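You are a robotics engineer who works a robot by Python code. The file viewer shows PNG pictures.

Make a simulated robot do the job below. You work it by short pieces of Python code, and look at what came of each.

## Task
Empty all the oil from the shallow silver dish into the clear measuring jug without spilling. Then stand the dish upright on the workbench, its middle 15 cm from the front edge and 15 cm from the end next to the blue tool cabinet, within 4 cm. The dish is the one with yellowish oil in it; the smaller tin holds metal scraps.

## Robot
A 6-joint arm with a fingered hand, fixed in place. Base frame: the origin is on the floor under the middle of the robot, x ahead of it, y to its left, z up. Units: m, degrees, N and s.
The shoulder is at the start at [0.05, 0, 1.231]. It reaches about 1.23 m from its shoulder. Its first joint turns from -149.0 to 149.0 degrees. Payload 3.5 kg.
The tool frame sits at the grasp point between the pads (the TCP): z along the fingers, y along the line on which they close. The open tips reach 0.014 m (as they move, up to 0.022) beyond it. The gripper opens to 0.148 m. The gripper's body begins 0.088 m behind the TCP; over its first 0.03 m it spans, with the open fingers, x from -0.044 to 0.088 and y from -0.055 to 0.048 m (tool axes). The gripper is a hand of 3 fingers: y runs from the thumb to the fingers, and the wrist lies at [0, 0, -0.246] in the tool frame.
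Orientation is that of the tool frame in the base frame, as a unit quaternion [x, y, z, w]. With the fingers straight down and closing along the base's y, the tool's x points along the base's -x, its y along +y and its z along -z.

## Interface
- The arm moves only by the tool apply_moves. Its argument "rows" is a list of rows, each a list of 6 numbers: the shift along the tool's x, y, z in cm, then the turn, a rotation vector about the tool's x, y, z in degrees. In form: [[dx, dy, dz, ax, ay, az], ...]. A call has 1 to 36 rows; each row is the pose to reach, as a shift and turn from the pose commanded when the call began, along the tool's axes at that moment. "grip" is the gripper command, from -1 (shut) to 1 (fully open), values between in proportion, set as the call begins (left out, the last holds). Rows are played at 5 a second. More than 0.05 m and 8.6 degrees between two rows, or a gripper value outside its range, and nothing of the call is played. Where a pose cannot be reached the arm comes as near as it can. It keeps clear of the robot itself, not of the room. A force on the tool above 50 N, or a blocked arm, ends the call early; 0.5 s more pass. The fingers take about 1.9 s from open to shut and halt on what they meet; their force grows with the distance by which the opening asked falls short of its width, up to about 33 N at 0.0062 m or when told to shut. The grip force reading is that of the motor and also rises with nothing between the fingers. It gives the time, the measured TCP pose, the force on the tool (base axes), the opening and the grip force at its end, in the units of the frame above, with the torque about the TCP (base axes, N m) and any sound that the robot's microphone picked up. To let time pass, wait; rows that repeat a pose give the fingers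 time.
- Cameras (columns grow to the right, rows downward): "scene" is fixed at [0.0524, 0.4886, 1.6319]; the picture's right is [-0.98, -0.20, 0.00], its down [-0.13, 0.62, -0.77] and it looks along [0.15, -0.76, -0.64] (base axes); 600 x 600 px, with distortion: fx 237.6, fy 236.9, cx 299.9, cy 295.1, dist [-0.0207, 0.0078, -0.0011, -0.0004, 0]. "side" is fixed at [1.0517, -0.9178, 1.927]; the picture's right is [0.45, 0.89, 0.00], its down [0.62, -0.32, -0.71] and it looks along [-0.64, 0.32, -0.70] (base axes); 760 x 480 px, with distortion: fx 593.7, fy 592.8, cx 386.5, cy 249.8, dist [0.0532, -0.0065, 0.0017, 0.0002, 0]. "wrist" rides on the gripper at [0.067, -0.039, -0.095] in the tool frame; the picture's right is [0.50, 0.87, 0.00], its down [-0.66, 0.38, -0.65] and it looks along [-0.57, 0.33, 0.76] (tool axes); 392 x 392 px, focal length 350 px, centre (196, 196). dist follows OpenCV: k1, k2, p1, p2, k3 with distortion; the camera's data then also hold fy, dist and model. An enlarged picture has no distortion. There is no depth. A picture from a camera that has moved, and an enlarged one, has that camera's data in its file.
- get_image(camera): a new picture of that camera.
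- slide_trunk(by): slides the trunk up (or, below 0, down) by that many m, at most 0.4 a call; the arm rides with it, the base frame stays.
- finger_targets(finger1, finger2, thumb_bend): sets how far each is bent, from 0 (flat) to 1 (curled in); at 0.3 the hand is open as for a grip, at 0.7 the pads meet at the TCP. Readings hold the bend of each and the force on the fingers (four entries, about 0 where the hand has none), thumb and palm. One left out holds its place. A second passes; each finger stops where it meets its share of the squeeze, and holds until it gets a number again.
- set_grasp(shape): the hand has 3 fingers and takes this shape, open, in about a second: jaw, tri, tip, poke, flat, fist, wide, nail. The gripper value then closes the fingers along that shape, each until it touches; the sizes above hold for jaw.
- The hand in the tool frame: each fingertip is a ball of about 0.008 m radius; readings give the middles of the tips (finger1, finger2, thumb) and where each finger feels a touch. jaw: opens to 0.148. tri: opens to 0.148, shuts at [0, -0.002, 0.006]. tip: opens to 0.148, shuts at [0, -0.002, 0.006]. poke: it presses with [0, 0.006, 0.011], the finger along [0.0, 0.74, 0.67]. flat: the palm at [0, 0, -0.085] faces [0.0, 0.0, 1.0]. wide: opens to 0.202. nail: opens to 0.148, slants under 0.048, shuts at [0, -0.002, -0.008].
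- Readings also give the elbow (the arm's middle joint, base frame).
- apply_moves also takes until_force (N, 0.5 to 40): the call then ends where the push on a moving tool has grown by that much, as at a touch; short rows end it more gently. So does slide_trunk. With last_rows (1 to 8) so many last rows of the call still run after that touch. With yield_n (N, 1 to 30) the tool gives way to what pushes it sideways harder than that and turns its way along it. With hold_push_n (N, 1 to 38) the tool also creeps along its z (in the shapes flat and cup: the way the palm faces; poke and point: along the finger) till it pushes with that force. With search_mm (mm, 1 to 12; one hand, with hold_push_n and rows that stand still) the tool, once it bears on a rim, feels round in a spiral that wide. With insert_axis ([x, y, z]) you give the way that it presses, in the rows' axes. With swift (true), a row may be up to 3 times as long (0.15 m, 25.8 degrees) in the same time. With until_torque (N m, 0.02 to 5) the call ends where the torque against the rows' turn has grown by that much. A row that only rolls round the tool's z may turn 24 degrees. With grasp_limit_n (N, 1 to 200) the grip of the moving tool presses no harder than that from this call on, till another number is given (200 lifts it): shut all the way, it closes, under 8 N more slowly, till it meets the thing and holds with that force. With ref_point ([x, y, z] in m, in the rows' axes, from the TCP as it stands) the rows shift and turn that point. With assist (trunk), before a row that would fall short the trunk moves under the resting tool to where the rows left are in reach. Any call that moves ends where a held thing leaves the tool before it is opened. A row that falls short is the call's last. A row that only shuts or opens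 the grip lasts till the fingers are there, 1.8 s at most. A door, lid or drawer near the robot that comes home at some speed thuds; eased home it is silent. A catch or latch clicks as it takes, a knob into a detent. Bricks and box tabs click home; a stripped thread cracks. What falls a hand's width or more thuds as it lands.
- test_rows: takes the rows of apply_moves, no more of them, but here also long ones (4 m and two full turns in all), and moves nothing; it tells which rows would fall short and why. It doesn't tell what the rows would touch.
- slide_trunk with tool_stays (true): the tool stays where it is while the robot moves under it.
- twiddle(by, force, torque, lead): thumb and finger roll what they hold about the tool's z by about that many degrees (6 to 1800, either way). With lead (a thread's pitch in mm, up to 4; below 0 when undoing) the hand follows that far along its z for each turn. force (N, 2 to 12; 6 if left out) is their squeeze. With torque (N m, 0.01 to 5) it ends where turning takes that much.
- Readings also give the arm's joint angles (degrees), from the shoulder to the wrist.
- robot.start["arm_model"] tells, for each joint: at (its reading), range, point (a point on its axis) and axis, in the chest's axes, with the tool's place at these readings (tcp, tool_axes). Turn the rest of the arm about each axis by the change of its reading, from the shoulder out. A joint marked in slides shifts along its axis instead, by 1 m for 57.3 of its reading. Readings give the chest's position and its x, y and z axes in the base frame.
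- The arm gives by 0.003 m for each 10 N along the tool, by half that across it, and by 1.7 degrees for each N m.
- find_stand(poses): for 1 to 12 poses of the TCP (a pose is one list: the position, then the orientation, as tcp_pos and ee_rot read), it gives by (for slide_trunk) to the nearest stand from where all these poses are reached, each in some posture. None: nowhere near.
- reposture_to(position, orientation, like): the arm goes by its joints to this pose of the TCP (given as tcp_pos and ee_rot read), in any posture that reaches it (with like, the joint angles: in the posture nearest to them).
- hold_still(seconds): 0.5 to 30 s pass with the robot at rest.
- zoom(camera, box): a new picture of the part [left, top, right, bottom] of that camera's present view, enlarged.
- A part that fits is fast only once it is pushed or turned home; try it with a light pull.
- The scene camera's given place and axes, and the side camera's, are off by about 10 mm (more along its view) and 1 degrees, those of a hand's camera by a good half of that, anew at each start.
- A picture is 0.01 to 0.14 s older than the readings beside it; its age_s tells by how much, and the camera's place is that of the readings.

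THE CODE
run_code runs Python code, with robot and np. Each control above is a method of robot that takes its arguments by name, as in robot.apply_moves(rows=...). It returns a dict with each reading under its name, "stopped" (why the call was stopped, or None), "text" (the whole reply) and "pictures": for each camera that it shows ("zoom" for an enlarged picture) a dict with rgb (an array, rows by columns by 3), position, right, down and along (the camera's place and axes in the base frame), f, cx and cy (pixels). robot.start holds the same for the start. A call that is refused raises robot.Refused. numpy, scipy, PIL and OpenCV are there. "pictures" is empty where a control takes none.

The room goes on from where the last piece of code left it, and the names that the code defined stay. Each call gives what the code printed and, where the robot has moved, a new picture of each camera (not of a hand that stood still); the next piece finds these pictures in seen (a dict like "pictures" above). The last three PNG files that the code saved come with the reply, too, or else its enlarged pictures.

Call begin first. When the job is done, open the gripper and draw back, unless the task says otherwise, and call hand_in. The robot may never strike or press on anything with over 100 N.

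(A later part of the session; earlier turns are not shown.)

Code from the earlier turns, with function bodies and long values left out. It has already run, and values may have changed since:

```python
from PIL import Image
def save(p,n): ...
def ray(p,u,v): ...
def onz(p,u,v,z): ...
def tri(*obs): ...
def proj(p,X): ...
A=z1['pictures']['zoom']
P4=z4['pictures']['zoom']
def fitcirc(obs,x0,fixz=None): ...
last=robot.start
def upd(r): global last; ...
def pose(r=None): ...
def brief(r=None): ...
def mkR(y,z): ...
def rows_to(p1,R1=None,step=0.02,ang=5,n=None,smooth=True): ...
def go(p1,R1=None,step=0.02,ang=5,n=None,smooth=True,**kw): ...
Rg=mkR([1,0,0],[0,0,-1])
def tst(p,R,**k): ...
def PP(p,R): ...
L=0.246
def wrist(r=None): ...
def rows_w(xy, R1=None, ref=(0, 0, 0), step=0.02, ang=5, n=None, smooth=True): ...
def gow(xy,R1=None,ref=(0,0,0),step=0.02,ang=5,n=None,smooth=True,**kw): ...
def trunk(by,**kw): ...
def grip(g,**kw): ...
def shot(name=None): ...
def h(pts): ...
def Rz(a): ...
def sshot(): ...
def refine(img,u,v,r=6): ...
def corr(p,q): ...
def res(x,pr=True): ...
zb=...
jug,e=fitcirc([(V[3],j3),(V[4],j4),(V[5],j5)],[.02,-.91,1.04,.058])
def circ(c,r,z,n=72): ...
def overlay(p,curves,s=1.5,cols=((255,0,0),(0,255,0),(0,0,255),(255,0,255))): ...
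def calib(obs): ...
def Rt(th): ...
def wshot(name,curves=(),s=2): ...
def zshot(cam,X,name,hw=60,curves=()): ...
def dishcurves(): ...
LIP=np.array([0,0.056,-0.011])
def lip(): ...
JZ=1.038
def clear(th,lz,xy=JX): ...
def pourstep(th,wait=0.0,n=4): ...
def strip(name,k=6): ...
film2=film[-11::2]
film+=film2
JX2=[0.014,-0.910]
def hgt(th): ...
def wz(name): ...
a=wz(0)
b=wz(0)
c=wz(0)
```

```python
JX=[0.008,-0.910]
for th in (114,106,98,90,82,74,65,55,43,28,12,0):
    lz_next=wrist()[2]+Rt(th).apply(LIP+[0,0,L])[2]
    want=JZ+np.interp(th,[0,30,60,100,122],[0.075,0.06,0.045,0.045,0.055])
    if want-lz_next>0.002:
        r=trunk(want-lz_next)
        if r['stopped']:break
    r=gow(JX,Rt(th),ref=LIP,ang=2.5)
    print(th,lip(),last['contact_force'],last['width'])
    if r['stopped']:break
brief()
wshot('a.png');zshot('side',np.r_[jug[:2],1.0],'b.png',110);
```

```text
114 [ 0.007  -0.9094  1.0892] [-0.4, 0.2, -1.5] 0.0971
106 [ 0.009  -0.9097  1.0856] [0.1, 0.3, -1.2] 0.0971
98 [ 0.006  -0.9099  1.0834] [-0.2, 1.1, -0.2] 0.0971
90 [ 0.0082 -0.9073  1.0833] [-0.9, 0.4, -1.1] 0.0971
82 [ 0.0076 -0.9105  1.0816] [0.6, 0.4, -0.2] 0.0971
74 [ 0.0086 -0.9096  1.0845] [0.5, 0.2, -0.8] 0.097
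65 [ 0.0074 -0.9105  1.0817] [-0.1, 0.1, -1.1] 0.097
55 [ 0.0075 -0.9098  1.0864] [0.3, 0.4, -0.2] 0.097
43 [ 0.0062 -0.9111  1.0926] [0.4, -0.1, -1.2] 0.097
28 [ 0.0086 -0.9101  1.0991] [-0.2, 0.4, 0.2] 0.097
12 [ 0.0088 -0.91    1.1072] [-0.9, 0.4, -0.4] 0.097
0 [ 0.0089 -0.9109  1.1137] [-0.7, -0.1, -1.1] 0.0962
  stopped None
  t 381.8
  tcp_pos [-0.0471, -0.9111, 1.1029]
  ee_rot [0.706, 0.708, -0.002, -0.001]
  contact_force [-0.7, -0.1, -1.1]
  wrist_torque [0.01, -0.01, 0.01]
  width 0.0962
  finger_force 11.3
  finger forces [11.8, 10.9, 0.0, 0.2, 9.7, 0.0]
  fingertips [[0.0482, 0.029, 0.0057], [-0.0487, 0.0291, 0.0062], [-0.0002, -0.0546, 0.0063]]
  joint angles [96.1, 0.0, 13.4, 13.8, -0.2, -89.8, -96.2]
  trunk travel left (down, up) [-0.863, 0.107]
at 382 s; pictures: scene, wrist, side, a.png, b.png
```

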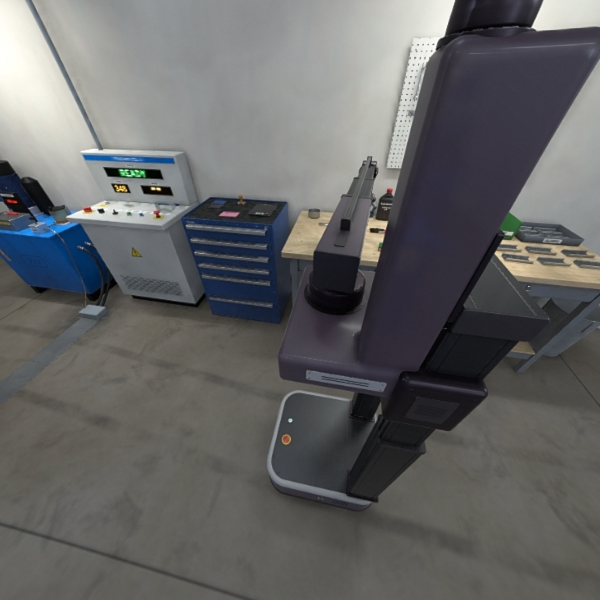

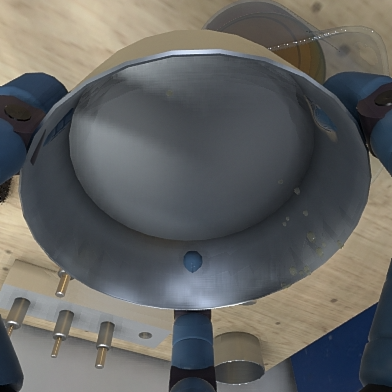

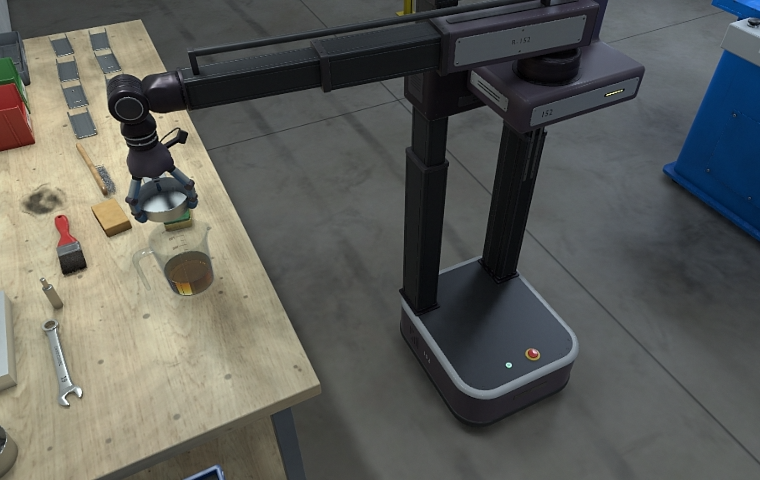

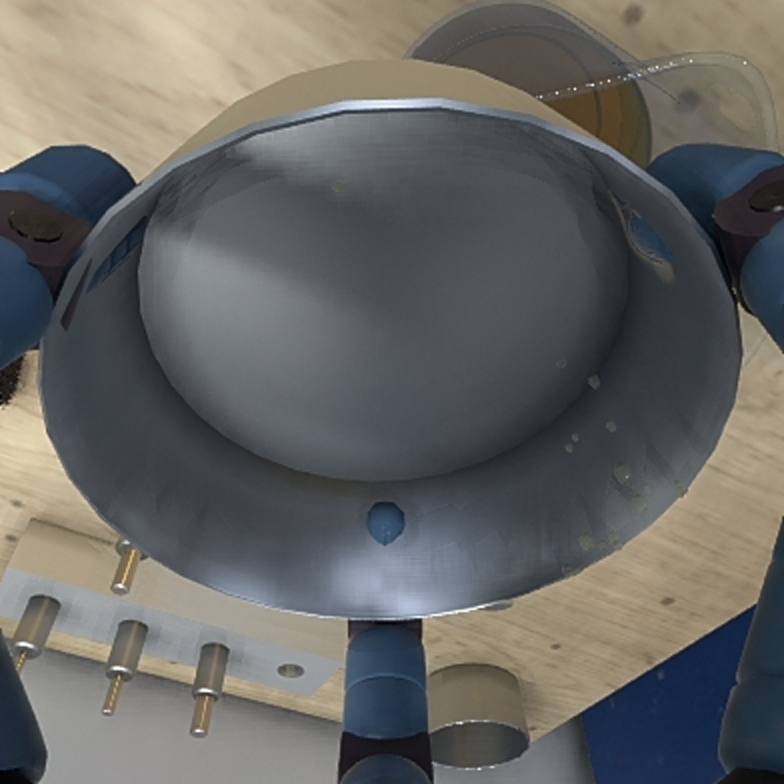

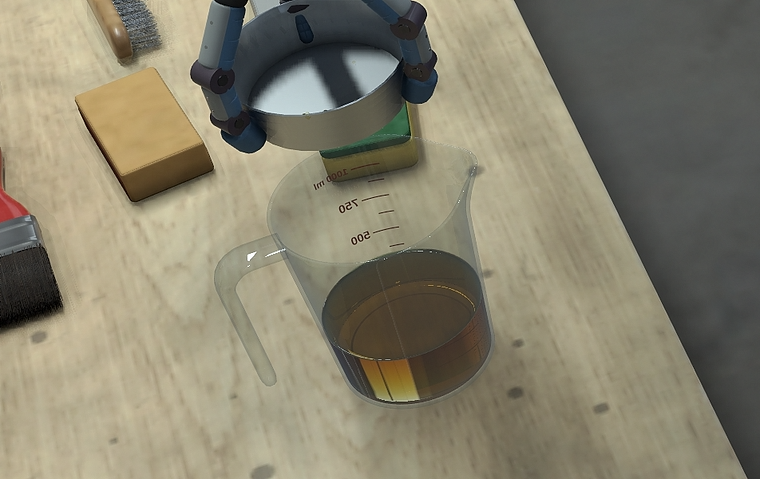

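```python
TG=np.array([0.2475,-0.901])
gow(TG,Rg,step=0.018)
trunk(0.935-pose()[0][2])
gow(TG,Rg,n=3);print(last['tcp_pos'],last['contact_force'])
trunk(0.9205-pose()[0][2],until_force=3);print(last['tcp_pos'],last['contact_force'])
for i in range(6):
    upd(robot.apply_moves(rows=[[0]*6]*6));print(last['tcp_pos'],last['mean force'])
    if last['mean force'][2]>-0.2:break
    trunk(-0.0015,until_force=2.5)
wshot('a.png');zshot('side',np.r_[TG,0.91],'b.png',80);
```

```text
[0.248, -0.9003, 0.9349] [0.2, 0.3, -1.2]
[0.2476, -0.9016, 0.9205] [-0.2, -0.1, -0.6]
[0.2476, -0.9016, 0.9206] [-0.01, -0.1, -1.0]
[0.2482, -0.9001, 0.919] [-0.03, 0.03, -1.06]
[0.2476, -0.9015, 0.9165] [0.15, 0.2, -0.8]
STOPPED t: 398.1
tcp_pos: [0.2482, -0.9004, 0.916]
ee_rot: [0.706, 0.708, 0.002, 0.004]
contact_force: [-0.9, 0.1, 2.7]
wrist_torque: [0.03, -0.13, -0.04]
width: 0.0971
finger_force: 11.0
shape: jaw
bend: [0.44, 0.44, 0.44]
finger forces: [11.9, 10.4, 0.1, 0.1, 9.6, 0.1]
fingertips: [[0.0496, 0.0283, 0.0062], [-0.049, 0.0288, 0.0061], [-0.0002, -0.0546, 0.0063]]
touch: [[0.044, 0.0273, 0.0046], [-0.0441, 0.0274, 0.0046], [0.001, -0.0519, -0.0169]]
joint angles: [77.7, 0.0, 13.6, 13.9, 0.5, -89.7, -77.8]
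elbow: [0.2251, -0.8027, 1.1608]
trunk travel left (down, up): [-0.677, 0.293]
chest position: [-0.0016, -0.0004, 1.161]
chest axes: [[1.0, -0.0001, 0.0002], [0.0001, 1.0, -0.0001], [-0.0002, 0.0001, 1.0]]
stopped: the force on the tool changed by as much as was asked; the commanded pose is now the measured one
[0.2482, -0.9004, 0.916] [-0.28, 0.13, 2.43]
at 399 s; pictures: scene, wrist, side, a.png, b.png
```

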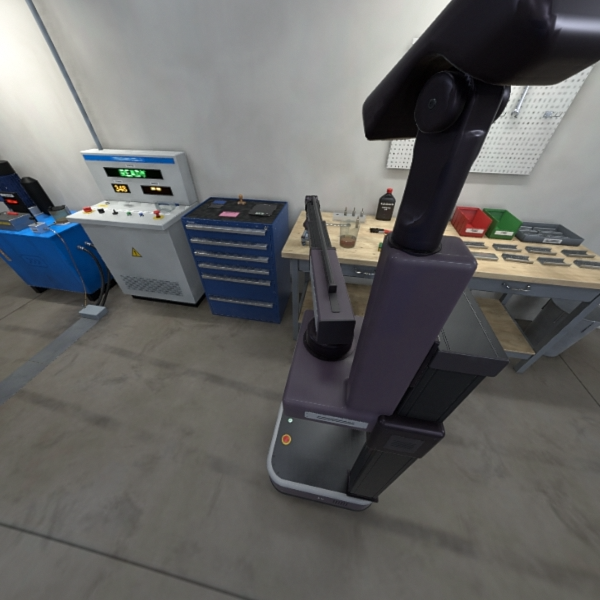

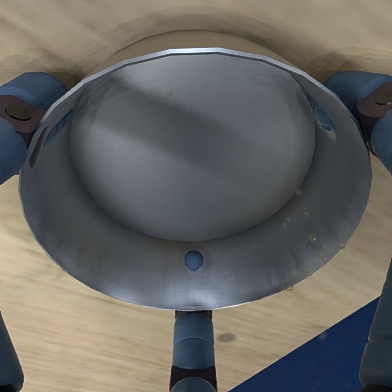

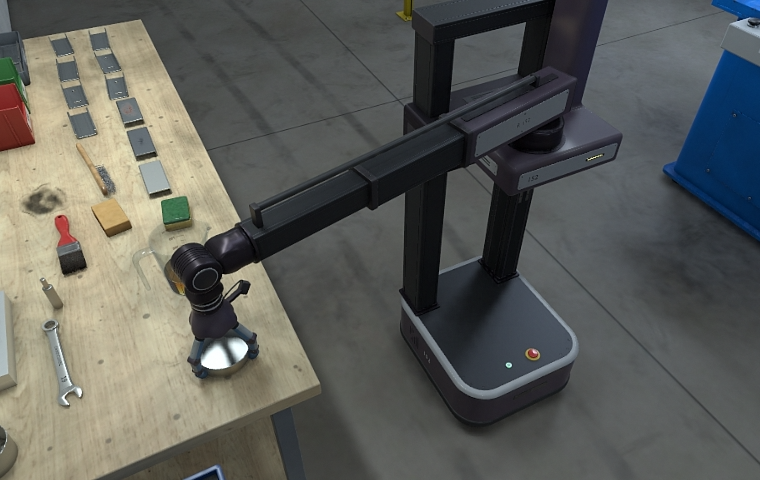

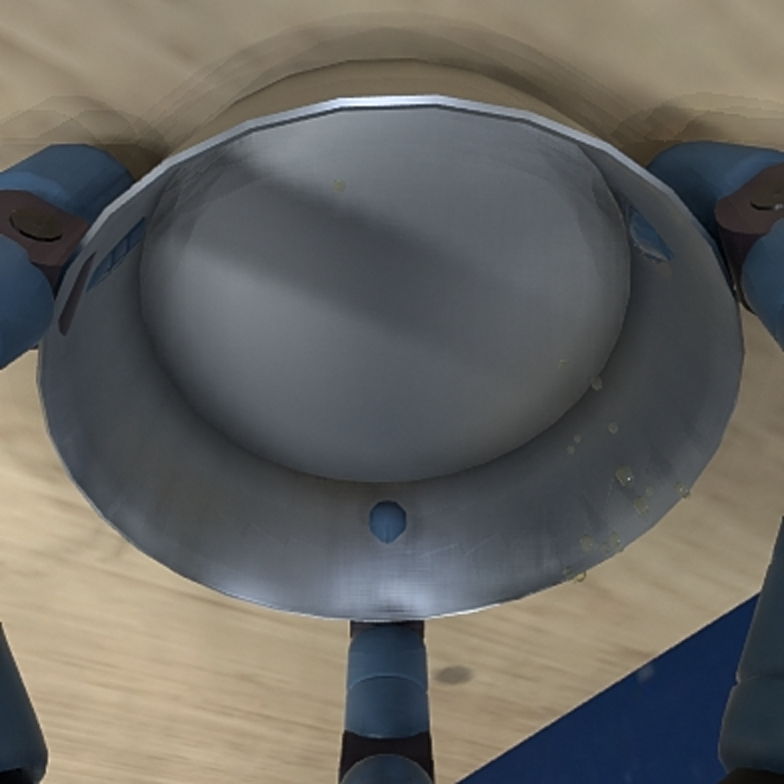

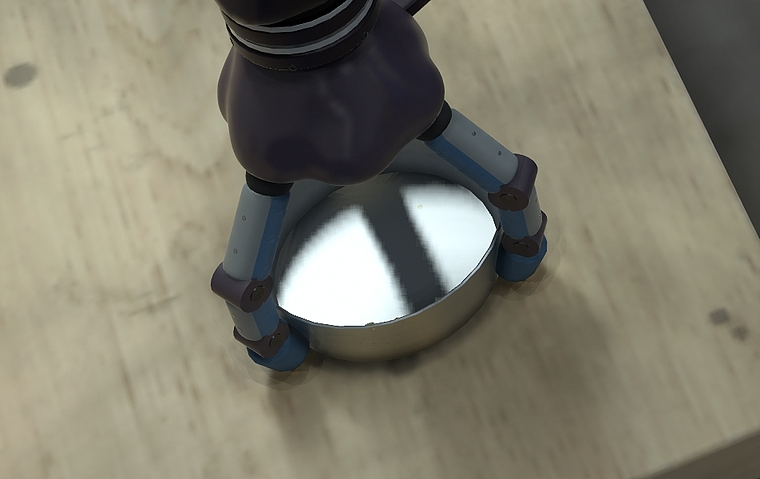

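```python
upd(robot.apply_moves(rows=[[0]*6]*5,grip=0.5));print(last['width'],last['finger forces'])
upd(robot.apply_moves(rows=[[0]*6]*5,grip=1));print(last['width'],last['finger forces'])
trunk(0.05,until_force=4);print(last['tcp_pos'],last['contact_force'])
trunk(1.165-pose()[0][2])
gow([0.25,-0.76],Rg,step=0.02)
wf=wshot('a.png',[circ(TG,0.0553,0.927,40)])
gow([0.10,-0.72],Rz(-30)*Rg,step=0.02)
wj=wshot('c.png',[circ(jug,jug[3],1.035,40)])
gow([0.45,-0.55],Rg,step=0.03)
zf=zshot('side',np.array([0.18,-0.9,0.92]),'b.png',170,[circ(TG,0.0553,0.927,40)]);brief()
```

```text
0.1106 [0.1, 0.0, 0.0, 0.1, 0.1, 0.1]
0.1481 [0.1, 0.0, 0.0, 0.1, 0.0, 0.1]
[0.2474, -0.9012, 0.9666] [-0.2, 0.3, 0.5]
  stopped None
  t 419.7
  tcp_pos [0.4489, -0.5498, 1.1646]
  ee_rot [0.708, 0.707, 0.003, -0.003]
  contact_force [0.3, -0.3, -0.4]
  wrist_torque [0.0, 0.0, 0.0]
  width 0.1481
  finger_force 0.0
  finger forces [0.0, 0.0, 0.1, 0.0, 0.0, 0.0]
  fingertips [[0.0709, 0.0406, 0.0062], [-0.0701, 0.0412, 0.0058], [-0.0002, -0.0822, 0.0064]]
  joint angles [54.1, 0.0, 6.8, 7.1, 0.3, -90.4, -54.0]
  trunk travel left (down, up) [-0.926, 0.044]
at 420 s; pictures: scene, wrist, side, a.png, c.png, b.png
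```

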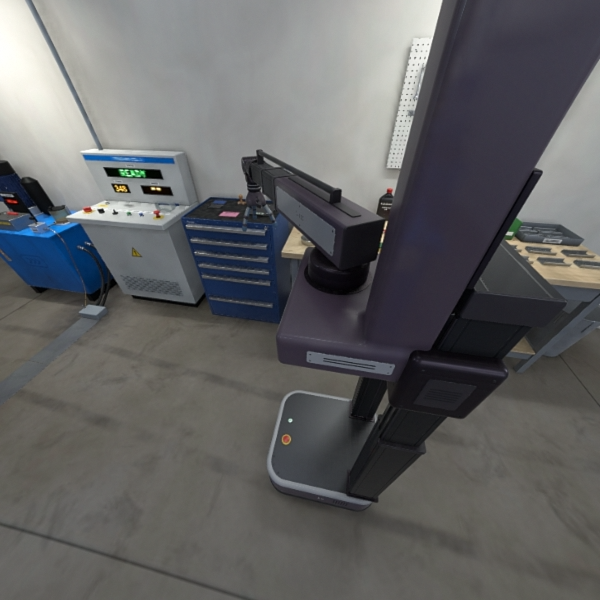

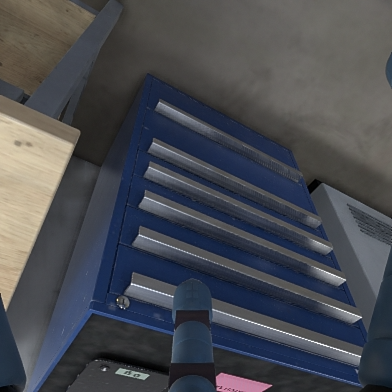

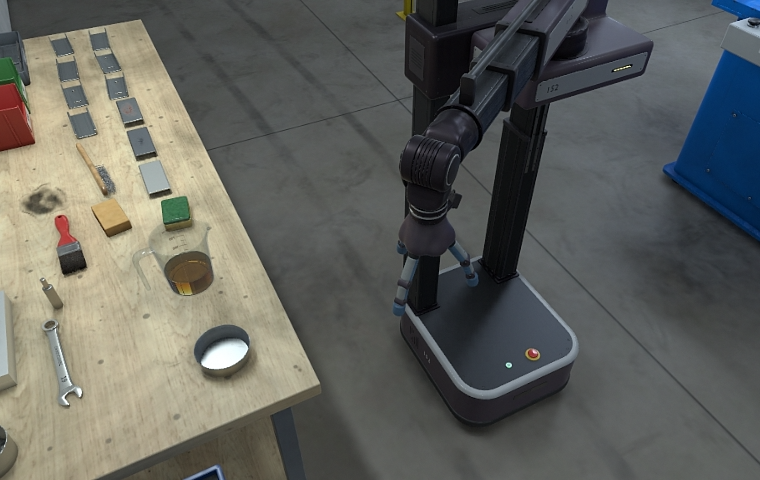

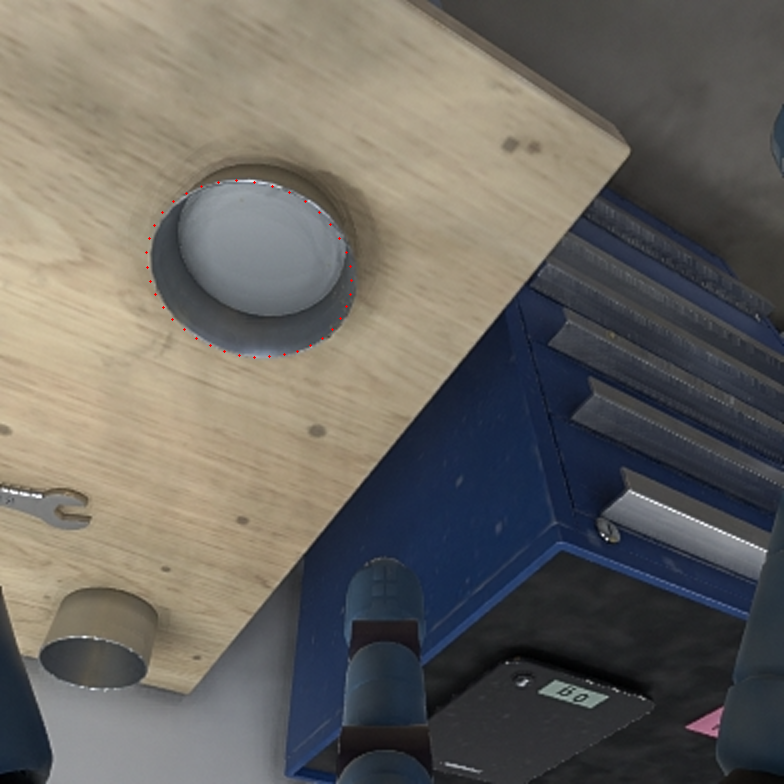

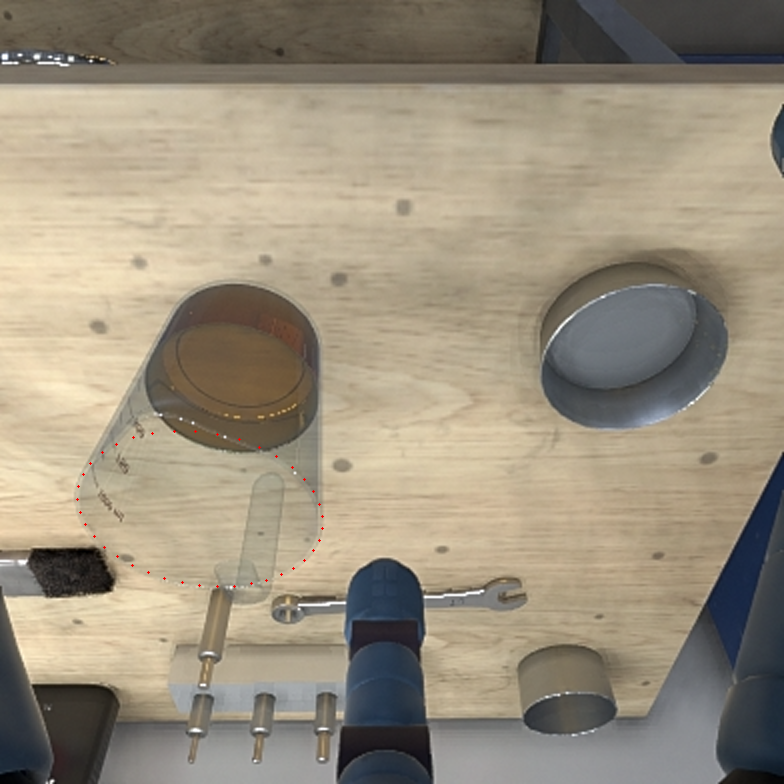

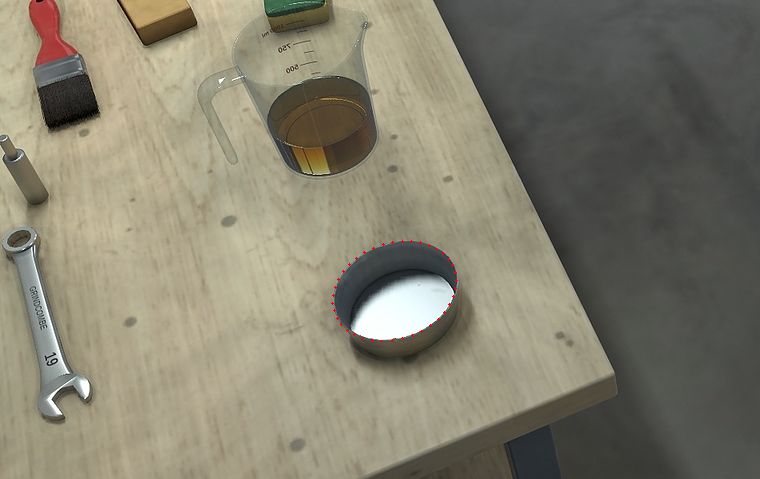

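```python
c,e=fitcirc([(wf,h([(151,255),(356,285),(250,180),(260,357),(180,198),(330,210),(175,322),(335,333)]))],[.247,-.9,.927,.055],0.927)
cn=onz(wf,630/2,152/2,zb);fe=onz(wf,410/2,0,zb);en=onz(wf,187/2,693/2,zb)
def dl(p,a,b):
    d=(b-a)[:2];d/=np.linalg.norm(d);q=(p[:2]-a[:2]);return abs(q[0]*d[1]-q[1]*d[0])
print(c,cn,fe,en,'front',dl(c,cn,fe),'end',dl(c,cn,en))
n1=robot.zoom(camera='side',box=[110,190,340,430])['pictures']['zoom']
Image.fromarray(np.hstack([A['rgb'],n1['rgb']])).save('a.png')
n2=robot.zoom(camera='side',box=[120,205,240,305])['pictures']['zoom']
Image.fromarray(np.hstack([P4['rgb'],n2['rgb']])).save('b.png')
save(robot.zoom(camera='side',box=[170,315,280,395])['pictures']['zoom'],'c.png')
```

```text
[ 0.2496 -0.8994  0.9269  0.0563] [ 0.3972 -0.7497  0.8931] [ 0.2575 -0.7469  0.8931] [ 0.3955 -1.4427  0.8931] front 0.15259314507536562 end 0.14722587205081045
at 420 s; pictures: a.png, b.png, c.png
```

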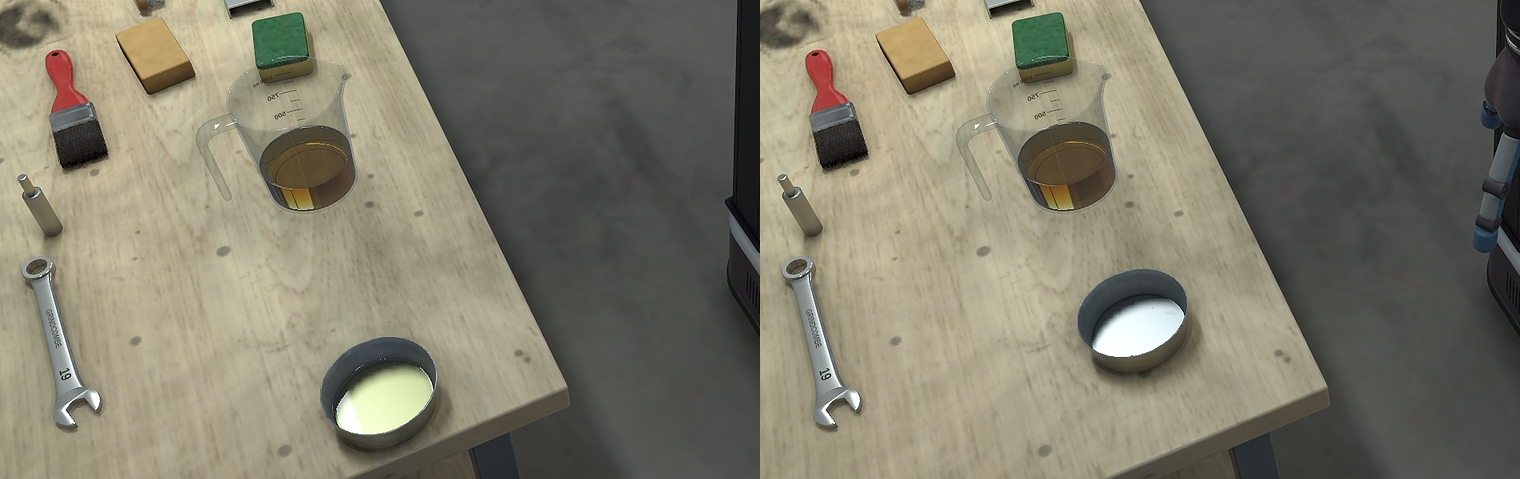

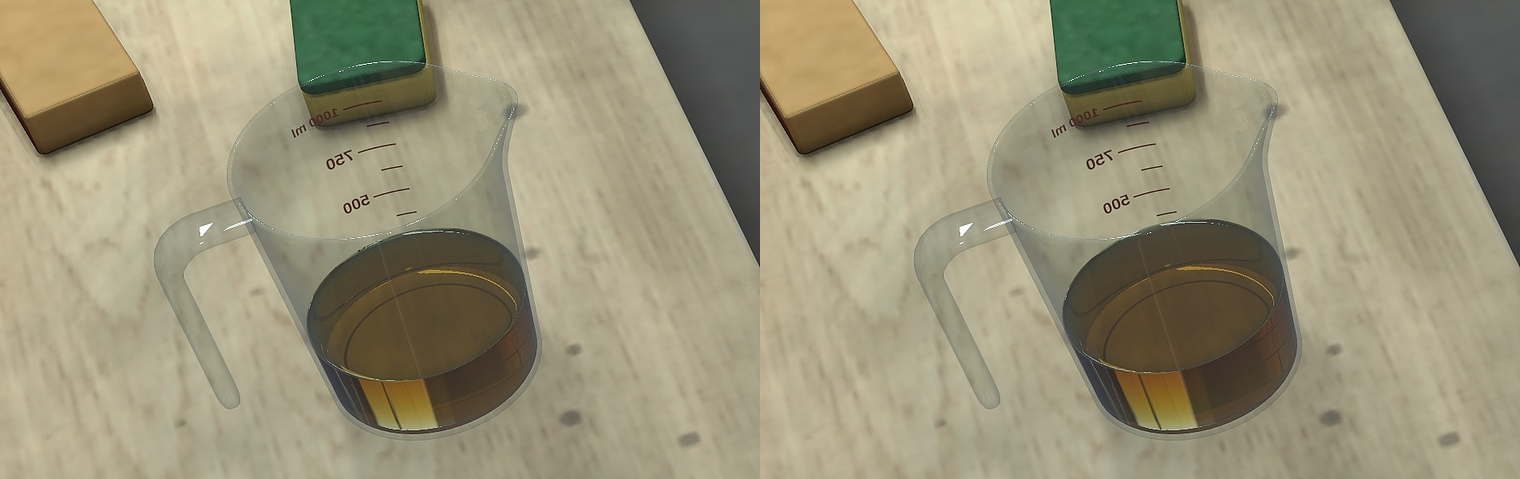

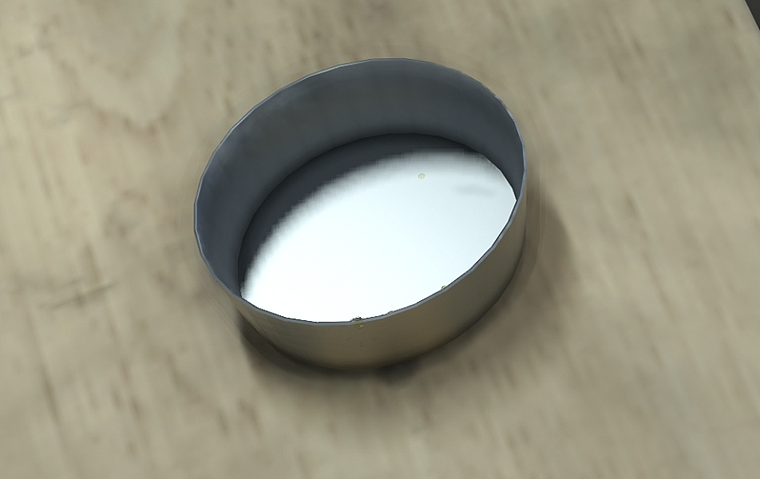

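Request:
hand_in()

```text
Handed in.
```

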